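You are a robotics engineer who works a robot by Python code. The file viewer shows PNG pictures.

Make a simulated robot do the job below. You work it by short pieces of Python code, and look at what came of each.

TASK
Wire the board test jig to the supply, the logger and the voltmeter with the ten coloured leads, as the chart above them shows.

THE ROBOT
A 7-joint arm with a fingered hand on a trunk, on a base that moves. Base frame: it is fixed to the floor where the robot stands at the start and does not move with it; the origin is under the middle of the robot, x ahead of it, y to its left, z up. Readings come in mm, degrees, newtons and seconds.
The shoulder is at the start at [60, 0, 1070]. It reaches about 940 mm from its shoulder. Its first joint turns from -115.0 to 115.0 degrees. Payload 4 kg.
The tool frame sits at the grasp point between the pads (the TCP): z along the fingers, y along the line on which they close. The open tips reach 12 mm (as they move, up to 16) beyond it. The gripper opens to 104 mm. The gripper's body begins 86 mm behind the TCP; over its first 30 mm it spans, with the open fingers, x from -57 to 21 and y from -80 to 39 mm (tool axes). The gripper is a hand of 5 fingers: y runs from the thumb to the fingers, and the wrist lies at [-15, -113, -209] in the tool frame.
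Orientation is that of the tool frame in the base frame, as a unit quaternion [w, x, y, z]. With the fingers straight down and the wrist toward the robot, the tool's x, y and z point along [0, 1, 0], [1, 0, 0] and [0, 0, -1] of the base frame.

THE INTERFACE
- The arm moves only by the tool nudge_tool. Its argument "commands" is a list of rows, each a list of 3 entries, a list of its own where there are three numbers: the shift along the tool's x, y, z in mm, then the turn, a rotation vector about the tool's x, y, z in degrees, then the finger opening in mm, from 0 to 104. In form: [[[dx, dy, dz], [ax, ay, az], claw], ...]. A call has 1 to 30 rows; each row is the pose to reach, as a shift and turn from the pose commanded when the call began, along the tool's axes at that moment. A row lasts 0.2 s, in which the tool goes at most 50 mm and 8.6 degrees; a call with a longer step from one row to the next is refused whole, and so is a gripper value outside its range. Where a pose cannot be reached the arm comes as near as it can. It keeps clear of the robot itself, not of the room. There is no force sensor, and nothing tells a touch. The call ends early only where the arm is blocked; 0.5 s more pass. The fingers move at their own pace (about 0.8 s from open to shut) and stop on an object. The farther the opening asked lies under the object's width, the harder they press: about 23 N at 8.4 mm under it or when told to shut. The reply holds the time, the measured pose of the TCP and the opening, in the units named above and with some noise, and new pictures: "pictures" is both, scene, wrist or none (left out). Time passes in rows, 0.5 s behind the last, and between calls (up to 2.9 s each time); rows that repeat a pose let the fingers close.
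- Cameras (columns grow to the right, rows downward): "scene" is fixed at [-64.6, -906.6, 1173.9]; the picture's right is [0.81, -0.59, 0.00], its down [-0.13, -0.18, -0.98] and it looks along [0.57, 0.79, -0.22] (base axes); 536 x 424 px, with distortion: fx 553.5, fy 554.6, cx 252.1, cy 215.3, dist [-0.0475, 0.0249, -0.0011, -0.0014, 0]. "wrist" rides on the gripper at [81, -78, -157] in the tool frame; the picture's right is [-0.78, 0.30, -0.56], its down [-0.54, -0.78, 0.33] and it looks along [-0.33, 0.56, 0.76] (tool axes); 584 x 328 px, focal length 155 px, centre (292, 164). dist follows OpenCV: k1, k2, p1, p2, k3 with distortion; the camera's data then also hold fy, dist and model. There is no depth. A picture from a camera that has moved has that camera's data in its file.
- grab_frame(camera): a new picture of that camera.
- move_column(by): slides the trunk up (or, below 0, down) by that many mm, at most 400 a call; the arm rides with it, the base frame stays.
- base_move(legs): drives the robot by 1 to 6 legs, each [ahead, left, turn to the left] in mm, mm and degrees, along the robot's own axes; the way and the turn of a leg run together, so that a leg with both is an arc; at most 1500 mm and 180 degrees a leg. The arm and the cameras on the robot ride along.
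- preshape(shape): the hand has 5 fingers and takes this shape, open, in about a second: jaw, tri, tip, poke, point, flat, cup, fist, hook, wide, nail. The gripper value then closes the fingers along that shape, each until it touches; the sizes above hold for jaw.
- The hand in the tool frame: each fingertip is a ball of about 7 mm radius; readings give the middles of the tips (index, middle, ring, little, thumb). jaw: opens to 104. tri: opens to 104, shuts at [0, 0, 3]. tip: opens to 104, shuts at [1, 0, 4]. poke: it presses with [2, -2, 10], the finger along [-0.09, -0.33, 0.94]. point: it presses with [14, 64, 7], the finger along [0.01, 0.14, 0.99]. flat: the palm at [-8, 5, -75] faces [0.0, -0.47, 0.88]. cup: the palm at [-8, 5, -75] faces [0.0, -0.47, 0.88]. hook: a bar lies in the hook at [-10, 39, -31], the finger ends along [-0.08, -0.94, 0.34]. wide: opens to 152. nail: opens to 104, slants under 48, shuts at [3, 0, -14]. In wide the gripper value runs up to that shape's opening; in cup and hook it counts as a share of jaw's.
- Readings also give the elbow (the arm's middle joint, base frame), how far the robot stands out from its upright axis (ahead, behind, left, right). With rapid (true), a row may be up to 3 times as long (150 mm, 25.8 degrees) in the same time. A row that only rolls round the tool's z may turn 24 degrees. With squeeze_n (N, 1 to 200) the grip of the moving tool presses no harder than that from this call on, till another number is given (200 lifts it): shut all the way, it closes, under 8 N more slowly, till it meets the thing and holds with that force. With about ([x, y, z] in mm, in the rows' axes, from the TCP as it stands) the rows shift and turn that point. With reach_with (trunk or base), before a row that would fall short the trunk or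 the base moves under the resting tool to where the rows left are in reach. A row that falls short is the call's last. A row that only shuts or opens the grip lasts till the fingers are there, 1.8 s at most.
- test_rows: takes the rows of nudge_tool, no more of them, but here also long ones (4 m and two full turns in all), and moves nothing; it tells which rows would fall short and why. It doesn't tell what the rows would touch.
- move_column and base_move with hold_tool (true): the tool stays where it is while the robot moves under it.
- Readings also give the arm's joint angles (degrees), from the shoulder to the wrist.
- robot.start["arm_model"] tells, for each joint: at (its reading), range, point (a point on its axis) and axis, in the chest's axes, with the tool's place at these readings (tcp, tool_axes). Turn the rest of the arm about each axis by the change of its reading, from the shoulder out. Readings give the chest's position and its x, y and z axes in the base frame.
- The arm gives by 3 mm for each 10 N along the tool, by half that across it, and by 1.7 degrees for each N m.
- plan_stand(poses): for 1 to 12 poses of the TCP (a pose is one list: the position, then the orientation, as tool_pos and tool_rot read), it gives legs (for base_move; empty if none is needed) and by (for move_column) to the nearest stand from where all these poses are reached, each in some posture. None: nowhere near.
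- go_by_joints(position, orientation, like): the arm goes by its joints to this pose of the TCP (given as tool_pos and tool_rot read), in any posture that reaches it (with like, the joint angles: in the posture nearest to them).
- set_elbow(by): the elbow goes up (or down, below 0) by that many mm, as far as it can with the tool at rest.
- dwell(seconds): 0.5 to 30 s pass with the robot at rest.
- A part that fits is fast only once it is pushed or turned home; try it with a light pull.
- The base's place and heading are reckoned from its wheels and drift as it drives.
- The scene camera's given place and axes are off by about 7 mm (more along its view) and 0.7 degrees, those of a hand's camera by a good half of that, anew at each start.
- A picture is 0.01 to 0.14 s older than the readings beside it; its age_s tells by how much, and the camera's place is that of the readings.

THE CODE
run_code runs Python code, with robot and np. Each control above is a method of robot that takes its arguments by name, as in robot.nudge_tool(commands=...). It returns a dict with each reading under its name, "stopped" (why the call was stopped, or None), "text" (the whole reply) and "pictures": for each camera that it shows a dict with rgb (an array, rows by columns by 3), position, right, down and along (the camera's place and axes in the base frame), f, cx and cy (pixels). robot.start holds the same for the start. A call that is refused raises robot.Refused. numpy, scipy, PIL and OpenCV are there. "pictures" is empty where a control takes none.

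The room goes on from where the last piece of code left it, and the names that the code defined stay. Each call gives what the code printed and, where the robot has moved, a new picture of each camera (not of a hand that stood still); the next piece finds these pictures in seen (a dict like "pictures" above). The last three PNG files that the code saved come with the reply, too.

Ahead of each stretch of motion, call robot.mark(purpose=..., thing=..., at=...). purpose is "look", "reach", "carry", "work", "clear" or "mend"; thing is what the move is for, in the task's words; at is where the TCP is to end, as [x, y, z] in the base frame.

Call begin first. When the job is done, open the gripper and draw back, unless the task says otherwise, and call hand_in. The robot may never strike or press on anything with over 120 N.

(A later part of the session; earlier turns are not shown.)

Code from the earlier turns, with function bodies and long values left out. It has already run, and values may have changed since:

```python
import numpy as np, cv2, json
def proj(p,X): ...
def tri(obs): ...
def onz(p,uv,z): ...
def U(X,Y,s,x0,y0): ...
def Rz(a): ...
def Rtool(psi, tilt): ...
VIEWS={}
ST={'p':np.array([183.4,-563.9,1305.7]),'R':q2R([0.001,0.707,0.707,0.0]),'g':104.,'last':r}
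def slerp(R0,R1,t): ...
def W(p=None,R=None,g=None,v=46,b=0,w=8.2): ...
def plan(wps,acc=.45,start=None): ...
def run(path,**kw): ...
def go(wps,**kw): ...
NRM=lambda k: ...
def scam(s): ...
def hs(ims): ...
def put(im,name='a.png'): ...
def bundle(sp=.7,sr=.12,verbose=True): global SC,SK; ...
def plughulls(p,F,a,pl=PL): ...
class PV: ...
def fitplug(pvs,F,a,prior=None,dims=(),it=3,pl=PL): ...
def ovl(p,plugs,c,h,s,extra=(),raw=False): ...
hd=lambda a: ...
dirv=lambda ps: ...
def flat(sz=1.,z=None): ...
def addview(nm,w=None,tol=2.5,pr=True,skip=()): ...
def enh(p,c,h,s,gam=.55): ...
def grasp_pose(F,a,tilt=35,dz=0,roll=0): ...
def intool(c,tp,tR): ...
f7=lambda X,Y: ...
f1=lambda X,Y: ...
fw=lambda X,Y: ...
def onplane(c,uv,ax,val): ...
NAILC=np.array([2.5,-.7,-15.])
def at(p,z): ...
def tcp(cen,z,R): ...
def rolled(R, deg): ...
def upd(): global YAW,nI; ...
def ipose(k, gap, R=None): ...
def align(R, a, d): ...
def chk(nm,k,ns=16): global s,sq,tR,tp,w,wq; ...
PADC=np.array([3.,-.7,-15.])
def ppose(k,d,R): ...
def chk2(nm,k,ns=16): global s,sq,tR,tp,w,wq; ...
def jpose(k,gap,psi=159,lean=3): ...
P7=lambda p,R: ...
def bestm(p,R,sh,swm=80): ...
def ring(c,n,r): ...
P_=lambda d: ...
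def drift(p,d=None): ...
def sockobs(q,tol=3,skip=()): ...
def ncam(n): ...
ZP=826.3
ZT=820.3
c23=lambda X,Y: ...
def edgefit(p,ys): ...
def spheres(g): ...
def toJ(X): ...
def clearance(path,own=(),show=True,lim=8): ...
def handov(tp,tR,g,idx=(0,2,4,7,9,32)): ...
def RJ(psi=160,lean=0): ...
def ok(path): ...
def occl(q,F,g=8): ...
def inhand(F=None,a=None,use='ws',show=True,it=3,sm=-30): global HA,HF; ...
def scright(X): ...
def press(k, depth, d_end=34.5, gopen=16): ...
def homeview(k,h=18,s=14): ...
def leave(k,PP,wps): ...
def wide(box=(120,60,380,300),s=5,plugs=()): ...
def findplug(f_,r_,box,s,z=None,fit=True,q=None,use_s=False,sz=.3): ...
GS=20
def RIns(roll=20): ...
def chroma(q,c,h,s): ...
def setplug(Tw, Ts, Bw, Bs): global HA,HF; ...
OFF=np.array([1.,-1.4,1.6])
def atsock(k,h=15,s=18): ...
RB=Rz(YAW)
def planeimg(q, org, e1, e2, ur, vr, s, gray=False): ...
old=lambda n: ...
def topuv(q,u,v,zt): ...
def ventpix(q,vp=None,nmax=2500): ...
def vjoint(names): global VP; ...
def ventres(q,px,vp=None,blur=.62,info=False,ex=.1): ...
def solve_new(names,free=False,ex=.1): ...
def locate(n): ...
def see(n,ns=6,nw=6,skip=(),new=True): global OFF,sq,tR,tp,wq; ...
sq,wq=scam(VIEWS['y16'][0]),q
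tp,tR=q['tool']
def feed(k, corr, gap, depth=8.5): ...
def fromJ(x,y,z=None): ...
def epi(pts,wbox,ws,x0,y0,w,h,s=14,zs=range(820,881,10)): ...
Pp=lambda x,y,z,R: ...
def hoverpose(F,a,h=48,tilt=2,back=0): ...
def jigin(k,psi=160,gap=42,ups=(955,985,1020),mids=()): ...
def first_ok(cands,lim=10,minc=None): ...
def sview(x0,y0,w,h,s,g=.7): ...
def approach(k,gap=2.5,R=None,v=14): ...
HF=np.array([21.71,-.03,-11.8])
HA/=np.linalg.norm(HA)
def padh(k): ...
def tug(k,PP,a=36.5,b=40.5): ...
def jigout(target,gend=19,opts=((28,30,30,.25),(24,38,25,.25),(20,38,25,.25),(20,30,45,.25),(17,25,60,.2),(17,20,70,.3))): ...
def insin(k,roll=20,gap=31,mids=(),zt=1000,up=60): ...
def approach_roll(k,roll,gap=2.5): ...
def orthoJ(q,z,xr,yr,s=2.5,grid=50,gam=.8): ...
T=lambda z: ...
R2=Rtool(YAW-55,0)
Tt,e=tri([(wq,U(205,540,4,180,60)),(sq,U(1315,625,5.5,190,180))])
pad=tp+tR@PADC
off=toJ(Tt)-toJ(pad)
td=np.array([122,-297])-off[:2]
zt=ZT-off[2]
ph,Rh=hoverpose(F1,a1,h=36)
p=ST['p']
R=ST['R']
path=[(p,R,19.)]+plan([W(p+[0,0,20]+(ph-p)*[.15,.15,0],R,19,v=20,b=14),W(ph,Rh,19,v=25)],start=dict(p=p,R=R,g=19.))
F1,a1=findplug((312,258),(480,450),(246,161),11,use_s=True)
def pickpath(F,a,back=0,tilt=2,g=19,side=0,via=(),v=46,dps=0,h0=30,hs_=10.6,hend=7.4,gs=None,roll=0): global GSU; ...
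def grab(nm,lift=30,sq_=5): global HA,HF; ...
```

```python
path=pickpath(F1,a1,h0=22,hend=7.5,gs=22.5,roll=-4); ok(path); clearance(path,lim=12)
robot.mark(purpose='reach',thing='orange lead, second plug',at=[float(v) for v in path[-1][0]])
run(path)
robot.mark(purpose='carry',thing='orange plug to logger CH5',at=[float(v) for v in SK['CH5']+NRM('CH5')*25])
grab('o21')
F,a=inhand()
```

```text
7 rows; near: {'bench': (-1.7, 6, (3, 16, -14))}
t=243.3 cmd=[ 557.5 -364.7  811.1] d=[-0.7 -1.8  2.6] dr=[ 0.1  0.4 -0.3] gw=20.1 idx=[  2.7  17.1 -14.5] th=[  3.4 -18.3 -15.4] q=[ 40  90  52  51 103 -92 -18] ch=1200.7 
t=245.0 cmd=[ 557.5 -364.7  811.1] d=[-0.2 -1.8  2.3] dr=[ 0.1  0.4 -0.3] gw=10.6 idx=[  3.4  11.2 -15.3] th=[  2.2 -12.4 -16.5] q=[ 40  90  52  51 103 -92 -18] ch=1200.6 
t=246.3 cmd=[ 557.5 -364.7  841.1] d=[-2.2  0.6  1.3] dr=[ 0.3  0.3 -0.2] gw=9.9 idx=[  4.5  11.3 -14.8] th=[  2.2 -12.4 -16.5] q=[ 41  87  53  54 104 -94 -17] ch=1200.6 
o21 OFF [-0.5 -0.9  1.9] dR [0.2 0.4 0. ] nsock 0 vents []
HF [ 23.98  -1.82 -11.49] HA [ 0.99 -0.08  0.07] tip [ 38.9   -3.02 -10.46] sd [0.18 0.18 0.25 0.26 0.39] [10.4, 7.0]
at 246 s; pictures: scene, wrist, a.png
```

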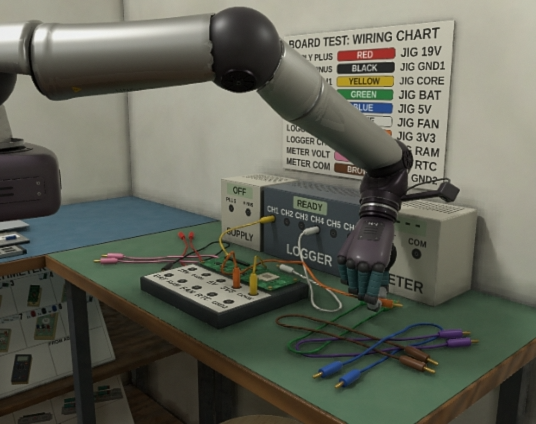

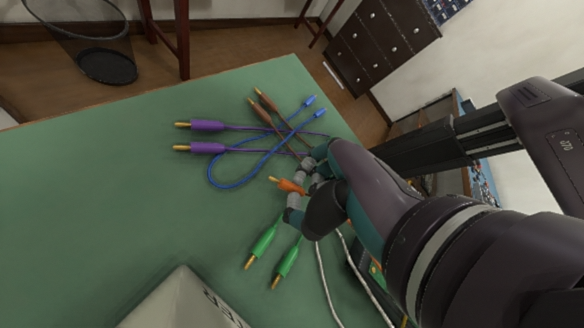

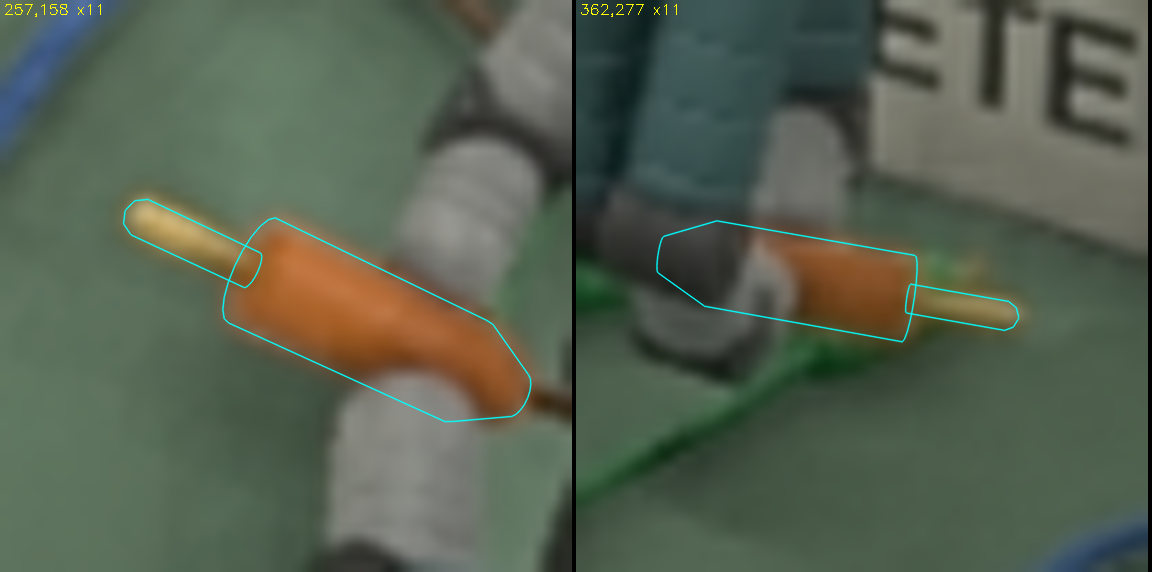

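```python
path=insin('CH5',20,26,mids=[fromJ(140,-170,950)],up=55)
ok(path); clearance(path,lim=15)
run(path,squeeze_n=8)
see('o22',6,6)
F,a=inhand(show=False); print('at pads',HF+HA*(3-HF[0])/HA[0])
put(hs([chroma(sq,F,14,20),ovl(sq,[(F,a)],F,14,20),ovl(wq,[(F,a)],F,19,15)]))
```

```text
14 rows; near: {}
t=250.1 cmd=[ 591.9 -171.5  891. ] d=[ 0.5 -1.   0.1] dr=[ 0.1  0.3 -0.3] gw=7.2 idx=[  2.1  10.  -13.9] th=[  2.4 -12.2 -16.1] q=[ 17  78  45  83  77 -96 -26] ch=1203.1 
o22 OFF [1.1 0.1 1.5] dR [ 0.1  0.4 -0.2] nsock 0 vents [(1, 800, -31, 2.8)]
HF [ 23.65  -1.08 -11.48] HA [ 1.   -0.04  0.02] tip [ 38.63  -1.71 -11.22] sd [0.4  0.7  0.69 0.67 0.6 ] [11.6, 4.8]
at pads [  3.    -0.21 -11.84]
at 250 s; pictures: scene, wrist, a.png
```

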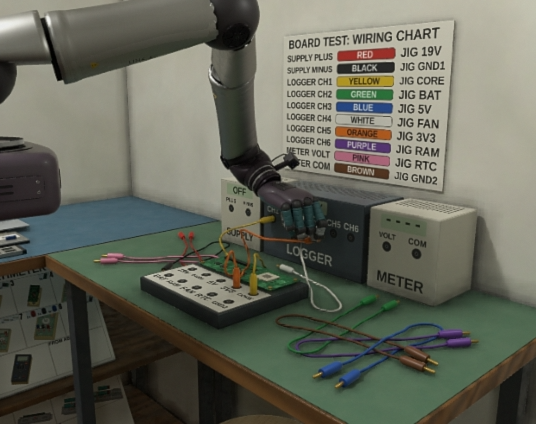

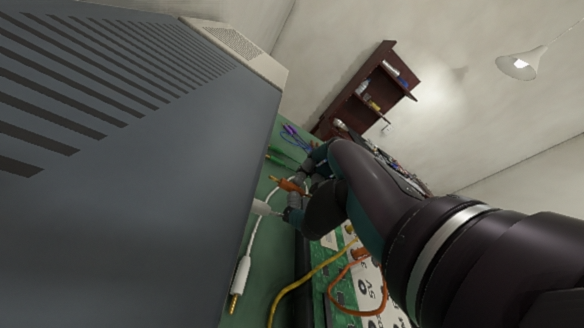

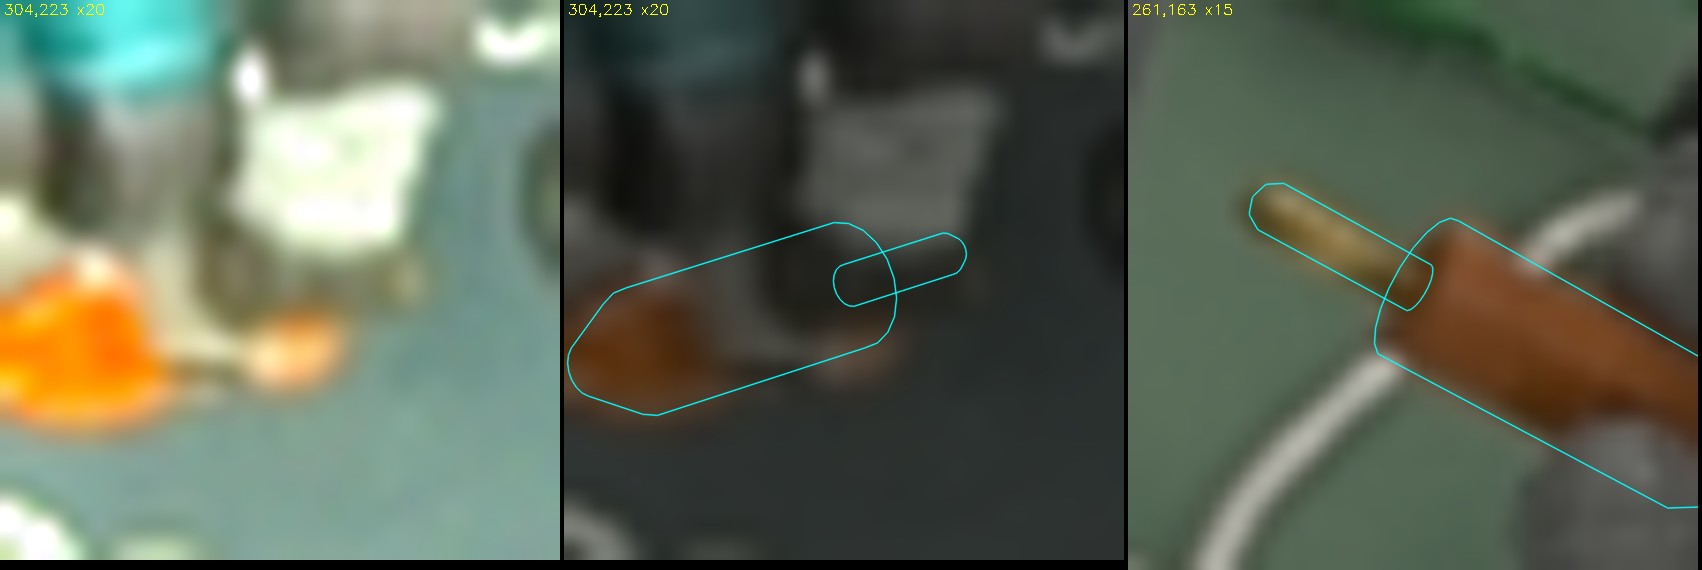

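```python
see('o22',14,6)
Bw=proj(wq,F-18*a)[0]; Tw=proj(wq,F+15.3*a)[0]
setplug(Tw,U(420,284,20,304,223),Bw,U(80,359,20,304,223))
F=tp+tR@HF; a=tR@HA
def chov(q,F,a,h,s,c=None):
    c=F if c is None else c
    im=chroma(q,c,h,s); uv=proj(q,c)[0]; x0,y0=int(uv[0]-h),int(uv[1]-h)
    for Hh in plughulls(q,F,a): cv2.polylines(im,[((Hh-[x0,y0])*s*16-8).astype(np.int32)],True,(0,0,255),1,cv2.LINE_AA,4)
    return im
put(hs([chroma(sq,F,14,20),chov(sq,F,a,14,20),ovl(wq,[(F,a)],F,19,15)])); put(sview(190,200,160,110,8),'b.png')
```

```text
o22 OFF [1.2 0.1 1.6] dR [ 0.1  0.5 -0.2] nsock 0 vents [(1, 800, -32, 2.9)]
tip [37.98  0.43 -7.58] HA [ 1.   -0.01  0.09] at pads [  3.     0.69 -10.56] [[-0.09, -0.28], [-0.17, 0.07]]
at 250 s; pictures: a.png, b.png
```

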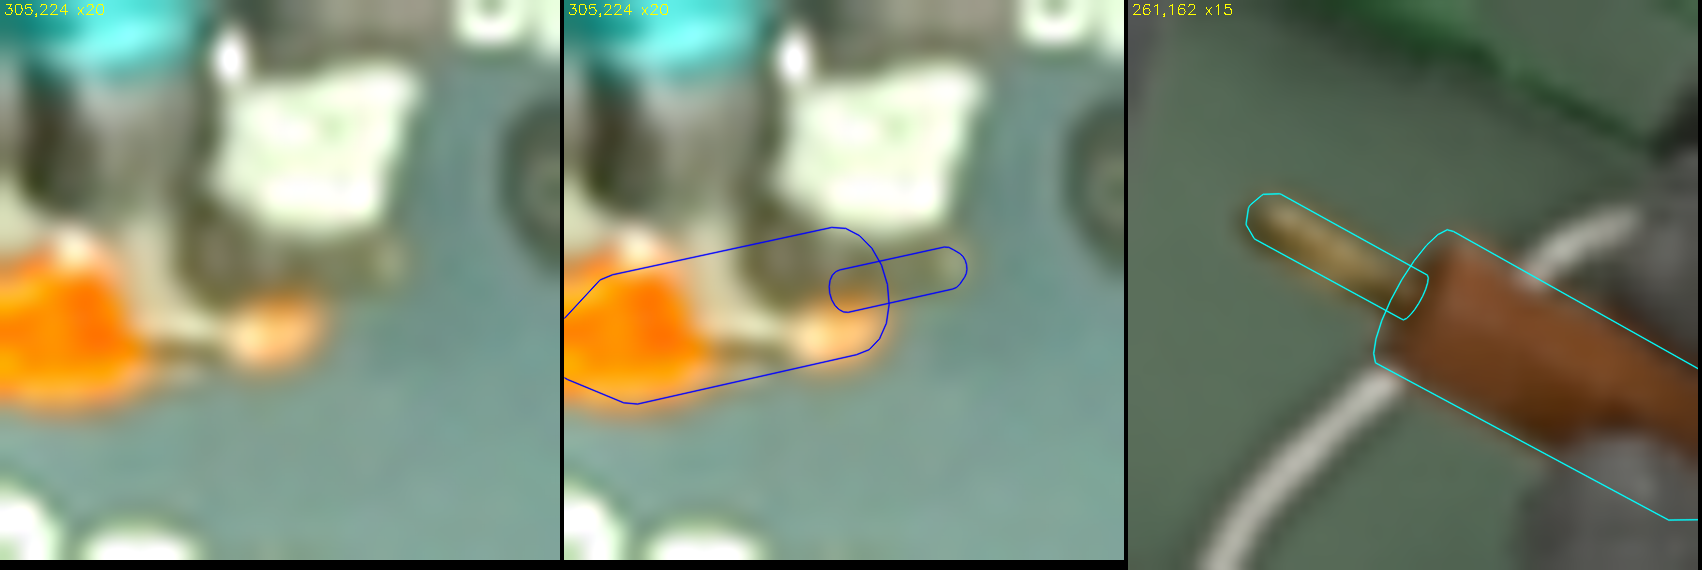

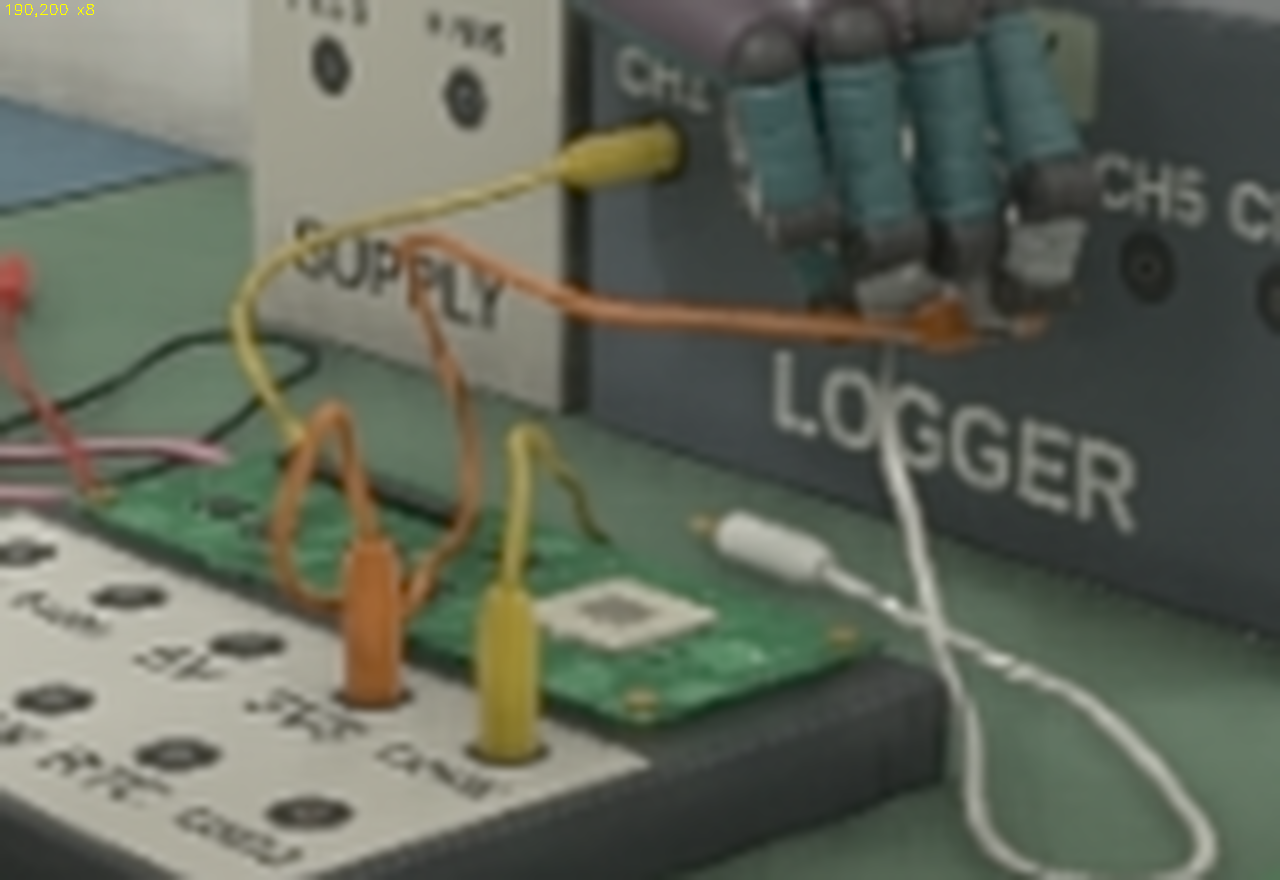

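```python
approach('CH5',2.0,R=RIns(21),v=10)
see('o23',14,6)
def atsock(k,h=13,s=20):
    F=tp+tR@HF; a=tR@HA; M=SK[k]+.7*NRM(k); print('tip-mouth',(Rz(YAW).T@(F+15*a-M)).round(2))
    c=SK[k]+10*NRM(k); im=chov(sq,F,a,h,s,c); uv=proj(sq,c)[0]; x0,y0=int(uv[0]-h),int(uv[1]-h); m=(proj(sq,M)[0]-[x0,y0])*s
    cv2.circle(im,(int(m[0]),int(m[1])),3,(255,0,0),-1); print('mouth px',m.round(0),'tip px',((proj(sq,F+15*a)[0]-[x0,y0])*s).round(0))
    put(hs([chroma(sq,c,h,s),im,ovl(wq,[(F,a)],F-5*a,18,14,[('pt',[SK[k]],(255,0,0))])]))
atsock('CH5')
```

```text
4 rows; near: {'CH4': (-1.9, 3, (1, -34, -31))}
t=251.5 cmd=[ 617.2 -169.   893.1] d=[-1.2 -4.5 -1.5] dr=[-0.1  0.6  0.3] gw=7.1 idx=[  2.1  10.  -13.9] th=[  1.1 -11.8 -15.5] q=[ 16  78  44  80  75 -93 -31] ch=1203.1 
o23 OFF [-0.3 -2.  -0.3] dR [-0.2  0.7  0.5] nsock 0 vents [(1, 800, -30, 4.5)]
tip-mouth [-3.64 -1.66 -2.34]
mouth px [343. 249.] tip px [331. 283.]
at 251 s; pictures: scene, wrist, a.png
```

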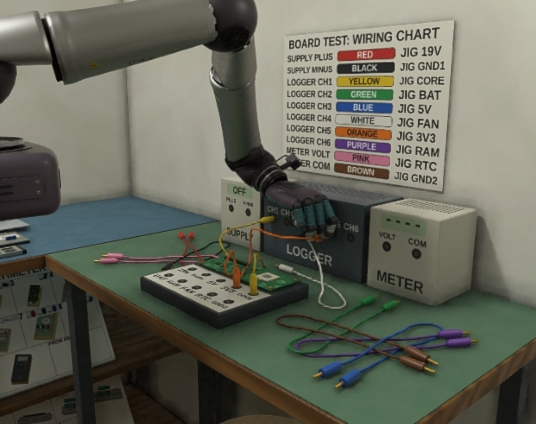

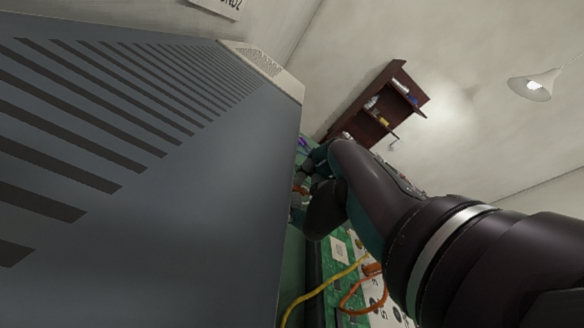

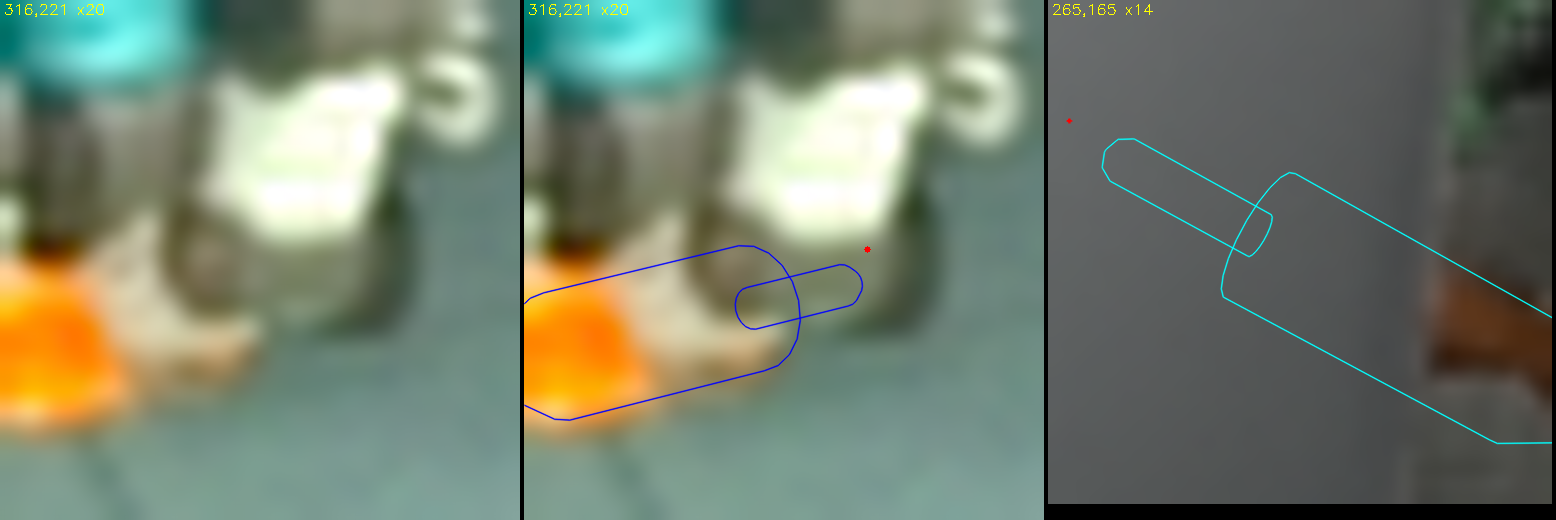

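```python
k='CH5'; OFF=np.array([1.1,-.8,1.2])
R=align(RIns(-19),HA,-NRM(k)); R0=ST['R']
w=[W(ipose(k,g_,slerp(R0,R,t))-OFF,slerp(R0,R,t),0,v=8,b=2) for t,g_ in ((.2,6),(.4,7),(.6,7),(.8,5.5))]+[W(ipose(k,3,R)-OFF,R,0,v=5)]
path=plan(w); clearance(path,lim=8); run(path)
see('o24',14,8)
F=tp+tR@HF; a=tR@HA; print('tip-mouth',RB.T@(F+15*a-SK[k]-.7*NRM(k)))
put(hs([chroma(sq,F-25*a,13,20),chov(sq,F,a,13,20,F-25*a),ovl(wq,[(F,a)],F-10*a,18,15)])); put(hs([sview(270,215,90,105,8)]),'b.png')
```

```text
8 rows; near: {'CH4': (-0.7, 0, (1, -34, -31))}
t=253.5 cmd=[ 615.6 -160.9  893.9] d=[ 2.3 -2.6  0.4] dr=[ 0.3  0.4 -0.1] gw=7.1 idx=[  2.1  10.  -13.9] th=[  2.4 -12.1 -15.4] q=[ 39  77  62  83  90 -71 -49] ch=1204.1 
o24 OFF [ 2.  -1.9  2. ] dR [0.1 0.2 0. ] nsock 2 vents [(1, 800, -36, 5.0), (2, 800, -118, 9.0)]
tip-mouth [-2.16 -1.19  0.7 ]
at 253 s; pictures: scene, wrist, a.png, b.png
```

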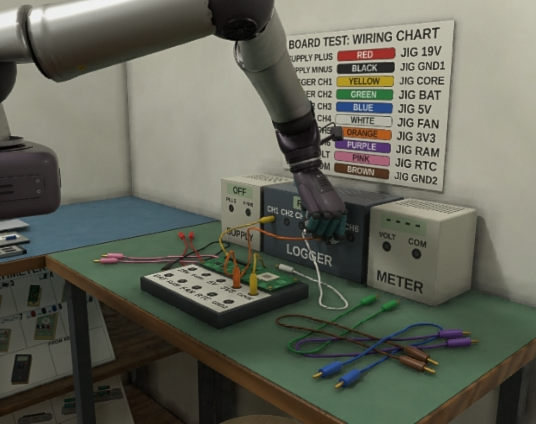

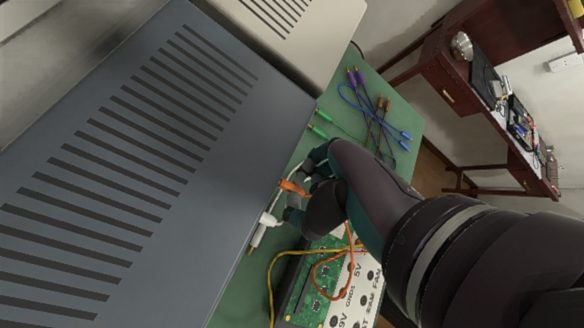

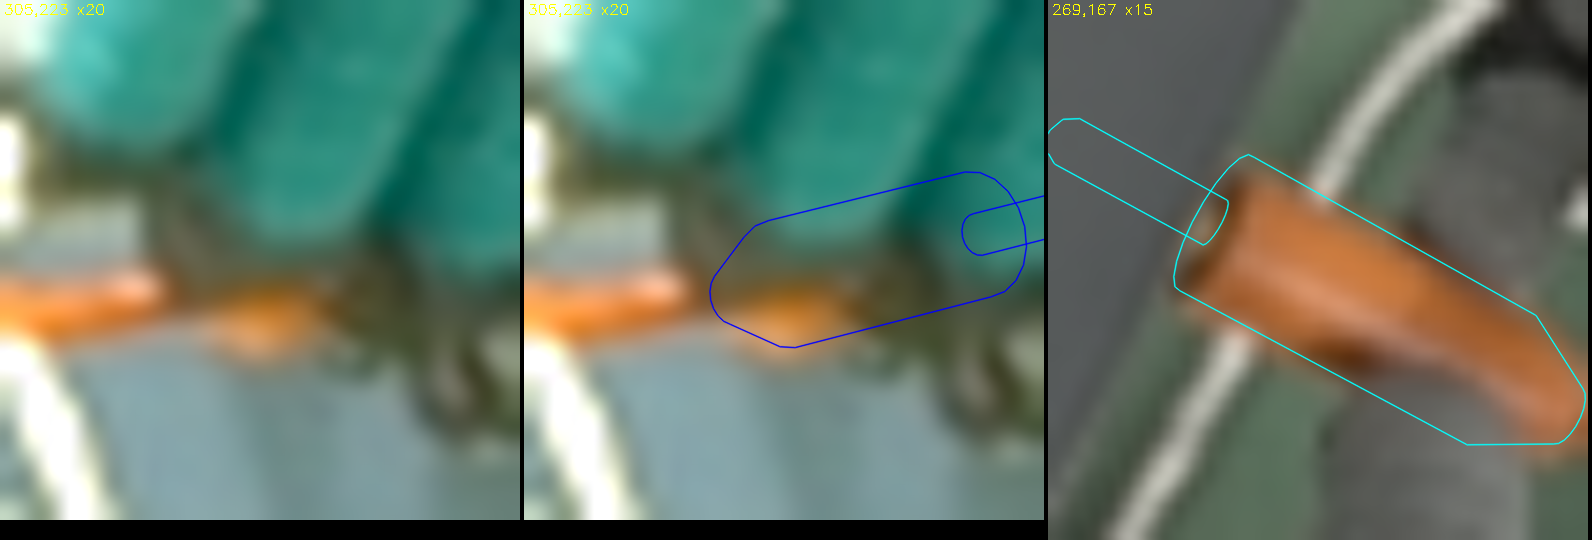

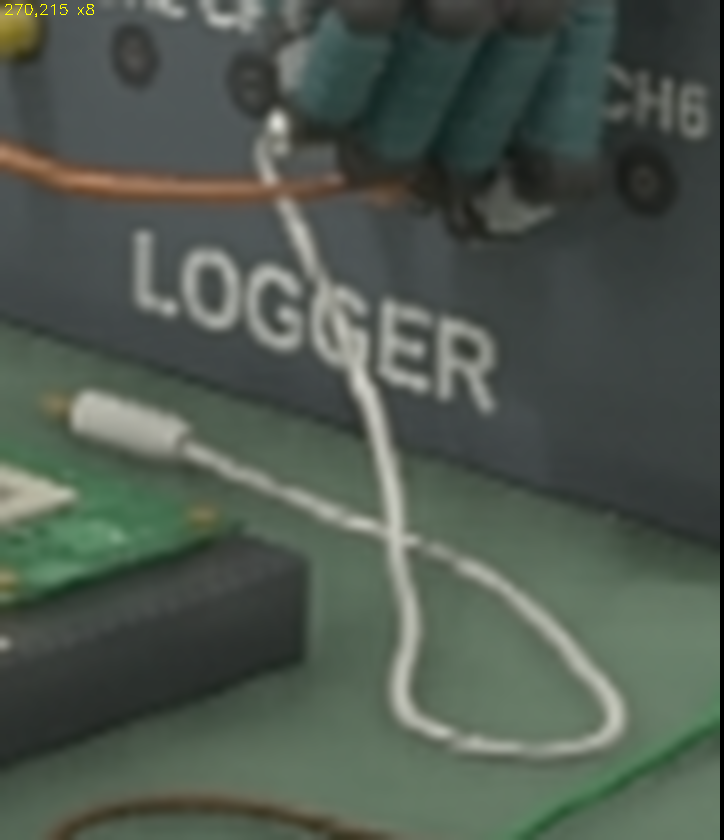

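```python
def feed2(k,corr,gap,depth=3.,sq_=None):
    n=NRM(k); R=ST['R']; p0=ST['p']+RB@np.array(corr,float); L=gap+depth
    robot.mark(purpose='work',thing='plug into %s'%k,at=[float(v) for v in p0-n*(gap+15)])
    rows=[(p0+n*max(0,1.8-gap),R,0.)] if np.linalg.norm(corr)>0 else []
    run(rows+[(p0-n*d,R,0.) for d in np.linspace(0,L,3)[1:]],**({} if sq_ is None else dict(squeeze_n=sq_)))
def slid(k):
    F=tp+tR@HF; a=tR@HA; print('tip-mouth',(RB.T@(F+15*a-SK[k]-.7*NRM(k))).round(2))
    put(hs([chroma(sq,F-25*a,13,20),chov(sq,F,a,13,20,F-25*a),ovl(wq,[(F,a)],F-15*a,18,15)]))
feed2('CH5',(0,.9,-.3),2.2,3.2)
see('o25',8,6); slid('CH5')
```

```text
t=254.5 cmd=[ 620.9 -159.4  893.6] d=[ 0.6 -2.4  0.4] dr=[ 0.3  0.2 -0.2] gw=7.1 idx=[  2.1  10.  -13.9] th=[  2.4 -12.1 -15.4] q=[ 38  77  62  82  90 -72 -50] ch=1204.1 
o25 OFF [ 0.9 -1.8  1.7] dR [ 0.2  0.2 -0. ] nsock 2 vents [(1, 800, -36, 5.2), (2, 800, -118, 8.6)]
tip-mouth [ 2.18 -0.11  0.07]
at 255 s; pictures: scene, wrist, a.png
```

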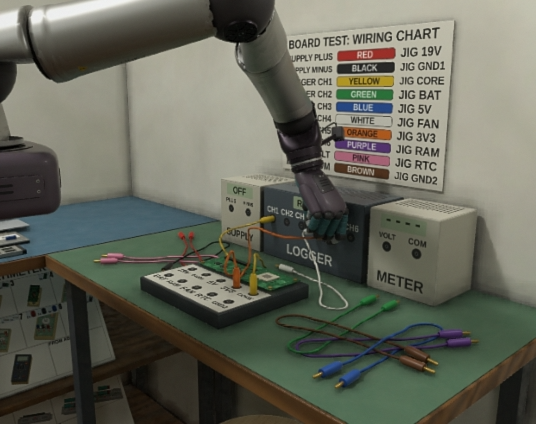

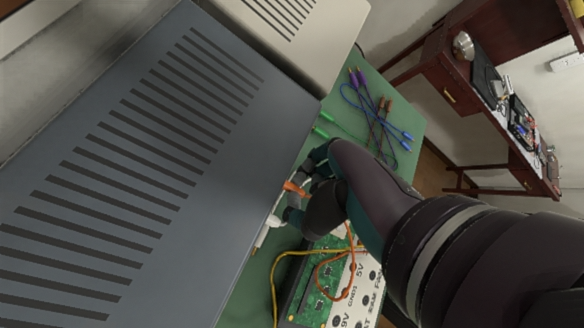

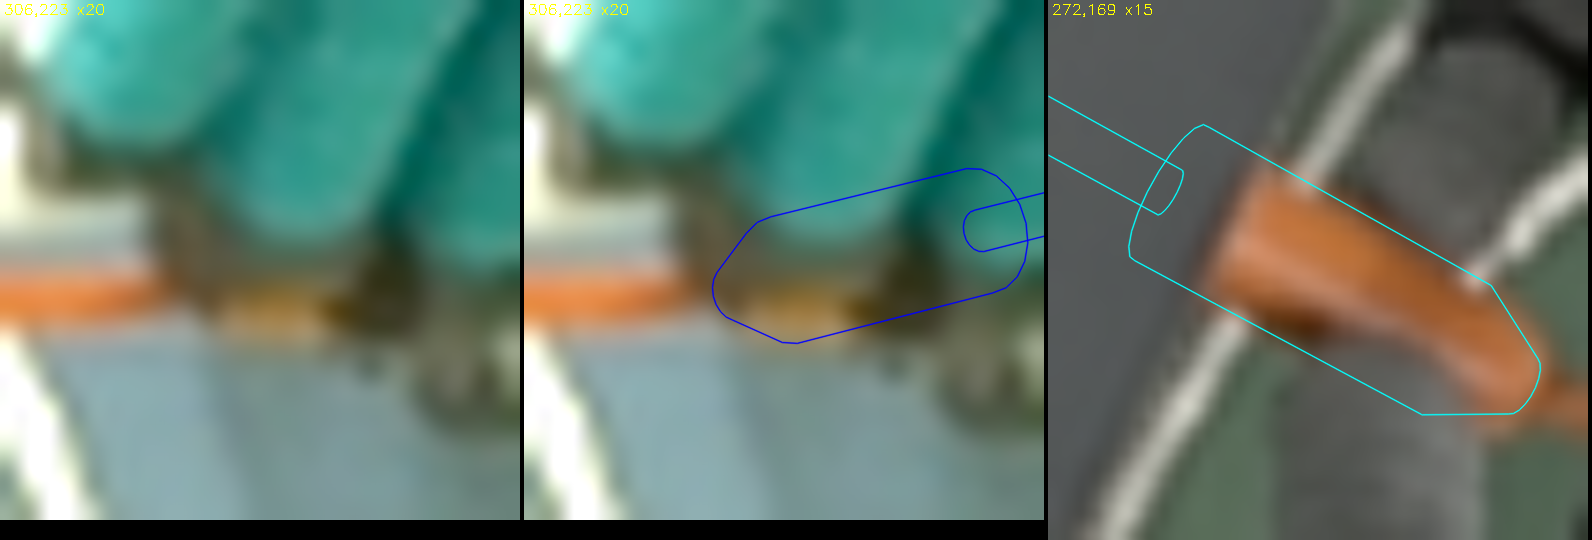

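```python
def tailcmp(names,s=15):
    ims=[]
    for n in names:
        q=ncam(n); tp_,tR_=q['tool']; F=tp_+tR_@HF; a=tR_@HA; ims.append(ovl(q,[(F,a)],F-22*a,15,s))
    return hs(ims)
feed2('CH5',(0,0,0),0,3.)
see('o26',6,6); slid('CH5'); put(tailcmp(['o24','o25','o26']),'b.png')
```

```text
t=255.3 cmd=[ 623.8 -159.1  893.6] d=[ 0.4 -2.9  1.5] dr=[ 0.3  0.2 -0.2] gw=7.1 idx=[  2.1  10.  -13.9] th=[  2.4 -12.1 -15.4] q=[ 38  78  62  81  90 -72 -50] ch=1204.1 
o26 OFF [ 0.8 -2.   1.4] dR [ 0.2  0.2 -0. ] nsock 2 vents [(1, 800, -35, 5.4), (2, 800, -116, 8.6)]
tip-mouth [ 5.01 -0.36 -0.22]
at 255 s; pictures: scene, wrist, a.png, b.png
```

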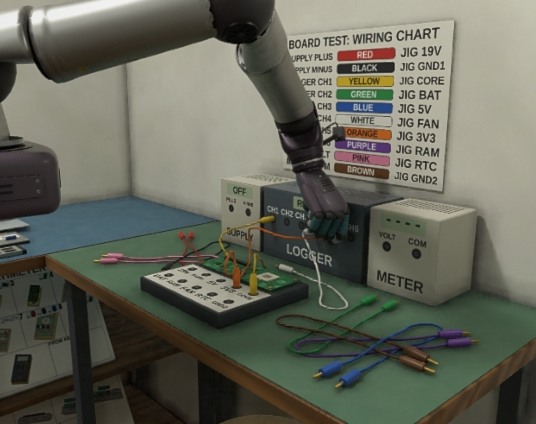

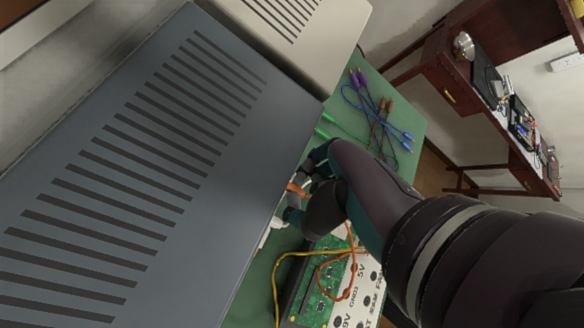

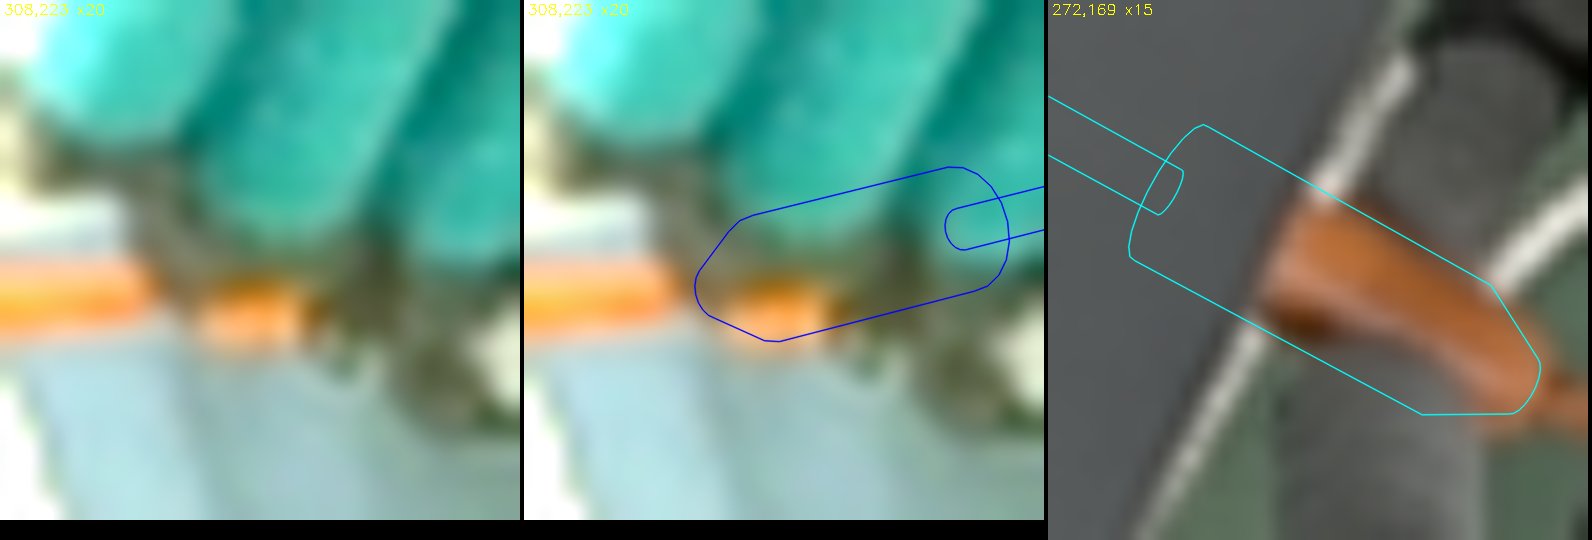

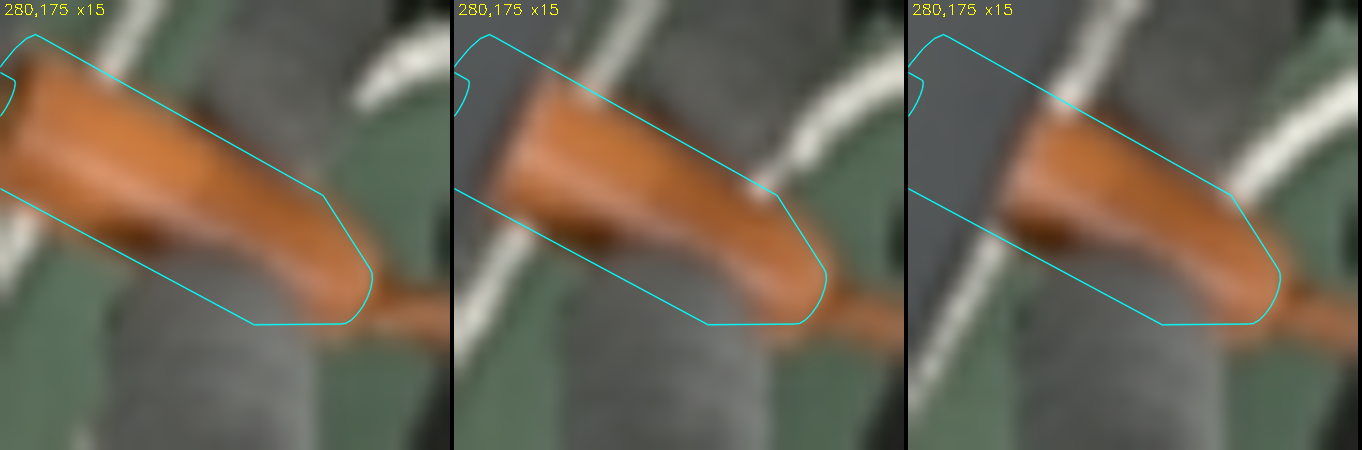

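```python
run([(ST['p']-NRM('CH5')*4,ST['R'],0.)]*2)
robot.mark(purpose='work',thing='orange plug into CH5, press home',at=[float(v) for v in ST['p']+NRM('CH5')*6])
PP=press('CH5',9.,d_end=33.5)
see('o27',8,6)
pad=tp+tR@PADC; print('pads from mouth',(pad-SK['CH5'])@NRM('CH5')-.7,padh('CH5'))
M=SK['CH5']+.5*NRM('CH5'); put(hs([homeview('CH5'),chroma(sq,SK['CH5']+15*NRM('CH5'),18,14),ovl(wq,[(M,-NRM('CH5'))],M+30*NRM('CH5'),24,10)]))
```

```text
t=256.0 cmd=[ 627.8 -158.7  893.6] d=[ 1.1 -2.8  0.3] dr=[ 0.4  0.3 -0.1] gw=7.2 idx=[  2.1  10.  -13.9] th=[  2.4 -12.1 -15.4] q=[ 37  78  62  80  90 -72 -51] ch=1204.1 
t=260.5 cmd=[ 620.8 -159.3  888.9] d=[-2.5 -2.8  0.3] dr=[ 0.3  0.2 -0.2] gw=0.0 idx=[  5.4   0.6 -15.3] th=[  0.8  -7.4 -17.1] q=[ 38  78  61  82  90 -71 -49] ch=1202.6 
o27 OFF [-2.  -2.3  0.7] dR [ 0.2  0.2 -0.1] nsock 3 vents [(1, 800, -37, 5.2), (2, 800, -119, 7.8)]
pads from mouth 36.24914890134594 36.9
at 260 s; pictures: scene, wrist, a.png
```

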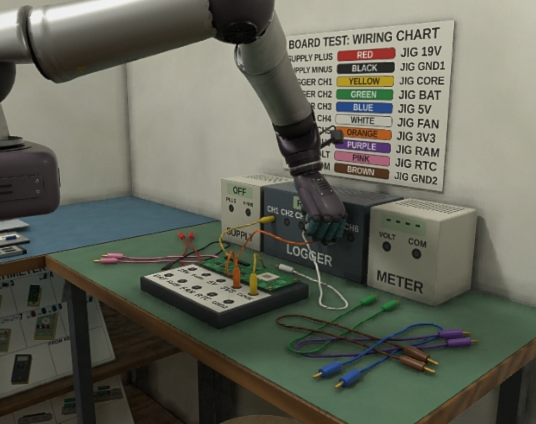

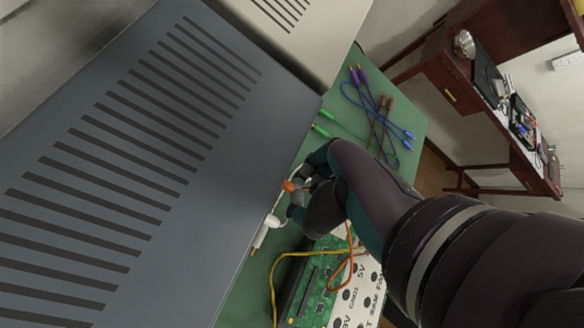

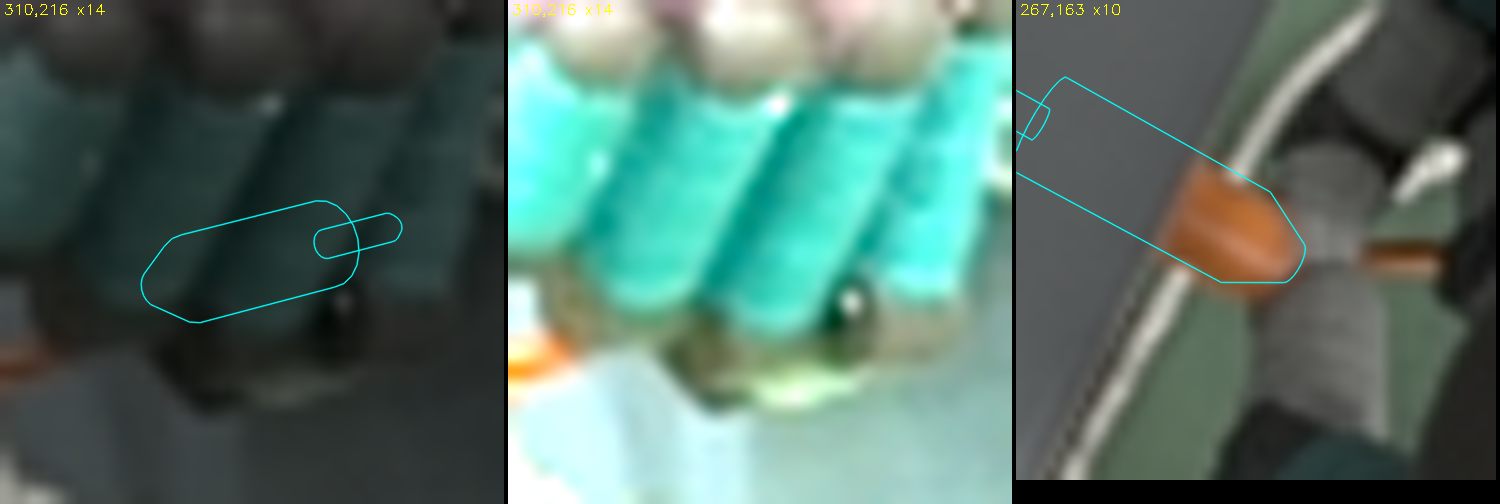

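```python
s19=scam(VIEWS['o19'][0])
Fb1,ab1=findplug((368,800),(497,742),(260,240),6,q=sq); Fb2,ab2=findplug((495,857),(603,793),(260,240),6,q=sq); print(toJ(Fb1),toJ(Fb2))
tug('CH5',PP,38,42)
psi=hd(ab1)%360
ph,Rh=hoverpose(Fb1,ab1,h=42,back=26)
p0,R=ST['p'],ST['R']; n=NRM('CH5'); p1=p0-R[:,2]*28+n*8
def yawpath(pa,Ra,psa,pb,Rb,psb,zs,n=4,g=19):
    w=[]
    for i in range(1,n):
        t=i/n; Rm=Rtool(psa+(psb-psa)*t,0); w.append(W(at(pa+(pb-pa)*t,zs[i-1]),Rm,g,b=70))
    return w
path=[(p0,R,20.)]+plan([W(p1,R,20,v=25,b=14)]+yawpath(p1,R,YAW,ph,Rh,psi,(955,945,905))+[W(ph,Rh,19)],start=dict(p=p0,R=R,g=20.))
clearance(path[2:],lim=12); ok(path)
robot.mark(purpose='reach',thing='blue lead, first plug',at=[float(v) for v in ph])
run(path,squeeze_n=200)
see('b0',4,5)
put(hs([ovl(wq,[(Fb1,ab1),(Fb2,ab2)],Fb1-10*ab1,45,8),ovl(sq,[(Fb1,ab1),(Fb2,ab2)],Fb1-10*ab1,45,8)]),'a.png'); put(hs([homeview('CH4'),homeview('CH5'),homeview('3V3')]),'b.png')
```

```text
F [ 375.64 -440.83  826.3 ] hd -176.9 az -0.014 [10.5]
F [ 380.77 -472.73  826.3 ] hd -169.5 az -0.008 [11.1]
[ -84.76 -312.24  -19.75] [ -82.88 -344.5   -19.75]
t=261.5 cmd=[ 612.4 -160.1  888.9] d=[ 3.  -2.2  1.2] dr=[ 0.3  0.1 -0.1] gw=0.0 idx=[  5.4   0.6 -15.3] th=[  0.4  -8.  -16.2] q=[ 39  77  61  84  90 -71 -49] ch=1202.9 
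pads after pull 39.8
24 rows; near: {}
t=269.3 cmd=[ 422.  -436.4  845.6] d=[-1.3 -0.6  1.6] dr=[ 0.2  0.3 -0.1] gw=20.5 idx=[  2.2  17.9 -14.1] th=[  2.3 -18.1 -15. ] q=[  62   78   27   59   -6   78 -138] ch=1200.0 
b0 OFF [-0.7 -2.1  1.6] dR [ 0.3  0.3 -0.1] nsock 6 vents []
at 269 s; pictures: scene, wrist, a.png, b.png
```

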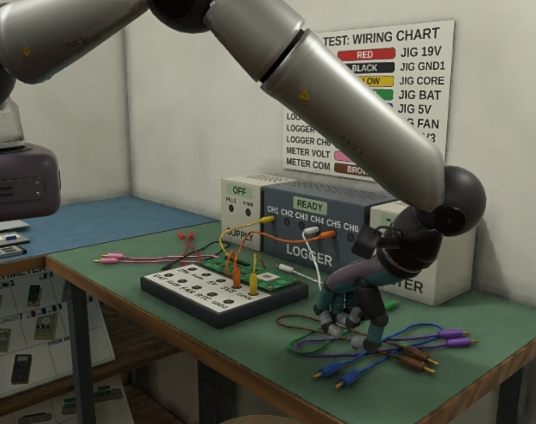

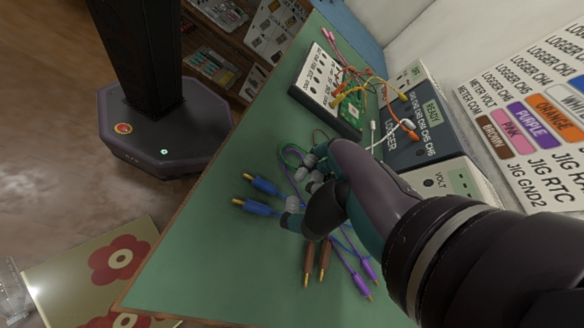

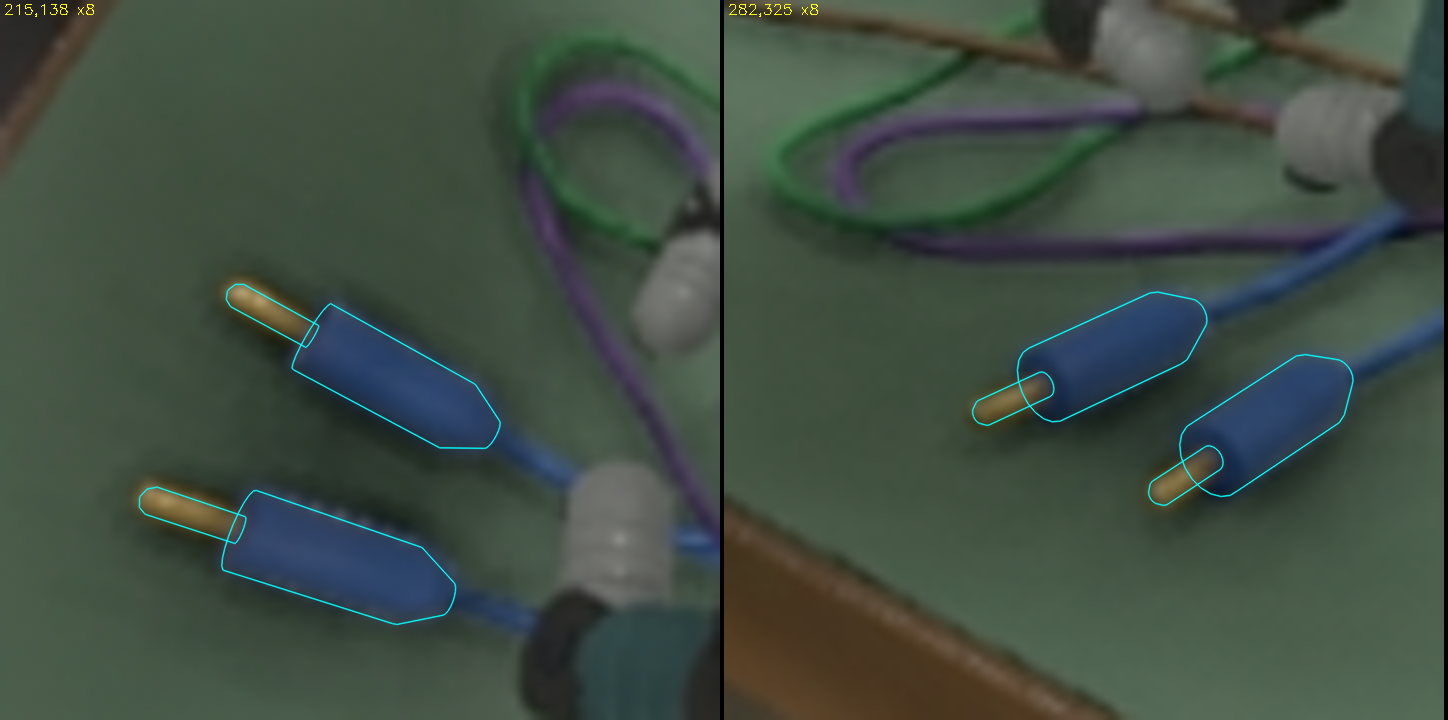

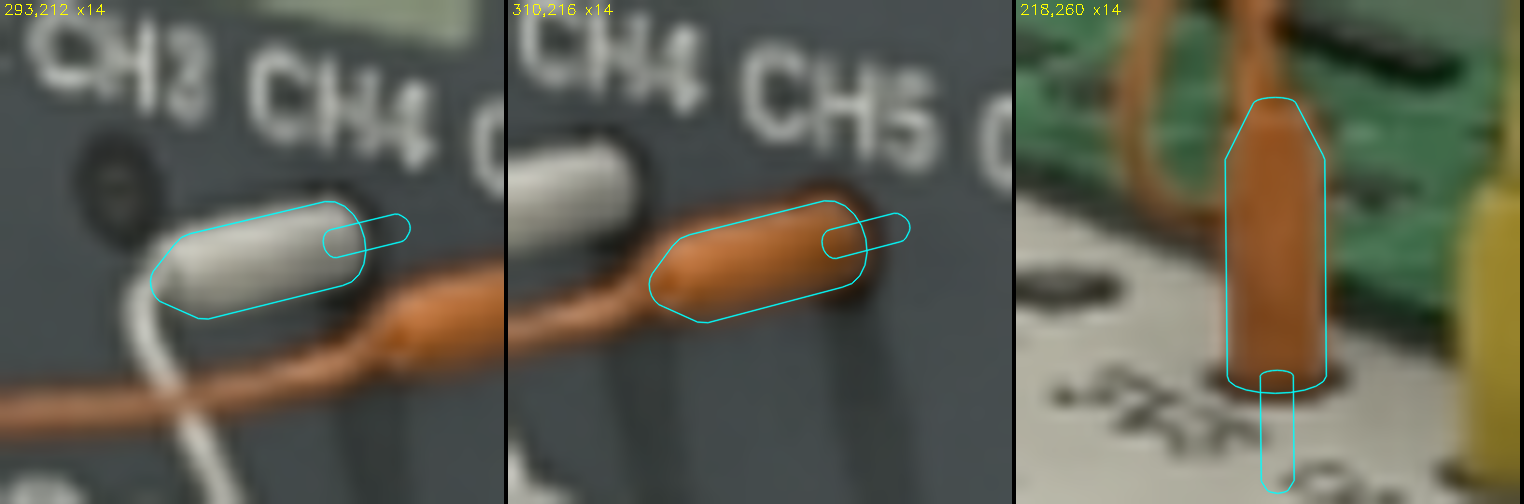

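```python
o=fitplug([PV(wq,Fb1,ab1,occl(wq,Fb1,19)),PV(sq,Fb1,ab1,occl(sq,Fb1,19))],Fb1,ab1,flat(.3,ZP),it=2); Fb1,ab1=o[:2]; print(Fb1,hd(ab1))
path=pickpath(Fb1,ab1,back=25,h0=24,hs_=10.4,hend=7.8,gs=21,roll=-3); clearance(path,lim=12); ok(path)
robot.mark(purpose='reach',thing='blue lead, first plug',at=[float(v) for v in path[-1][0]])
run(path)
see('b1',3,3)
put(hs([ovl(wq,[(Fb1,ab1)],Fb1-10*ab1,45,8),ovl(sq,[(Fb1,ab1)],Fb1-10*ab1,45,8)]),'a.png')
```

```text
[ 375.28 -440.65  826.38] -176.95697458182264
7 rows; near: {'bench': (-1.9, 6, (1, -35, -13))}
t=271.0 cmd=[ 398.9 -437.4  811.4] d=[-0.  -0.9  2.3] dr=[ 0.2  0.3 -0.4] gw=20.5 idx=[  2.5  16.7 -13.7] th=[  1.4 -18.1 -14.5] q=[  64   78   25   64   -8   70 -139] ch=1200.1 
b1 OFF [ 0.  -1.6  3.1] dR [ 0.1  0.4 -0.2] nsock 8 vents []
at 272 s; pictures: scene, wrist, a.png
```

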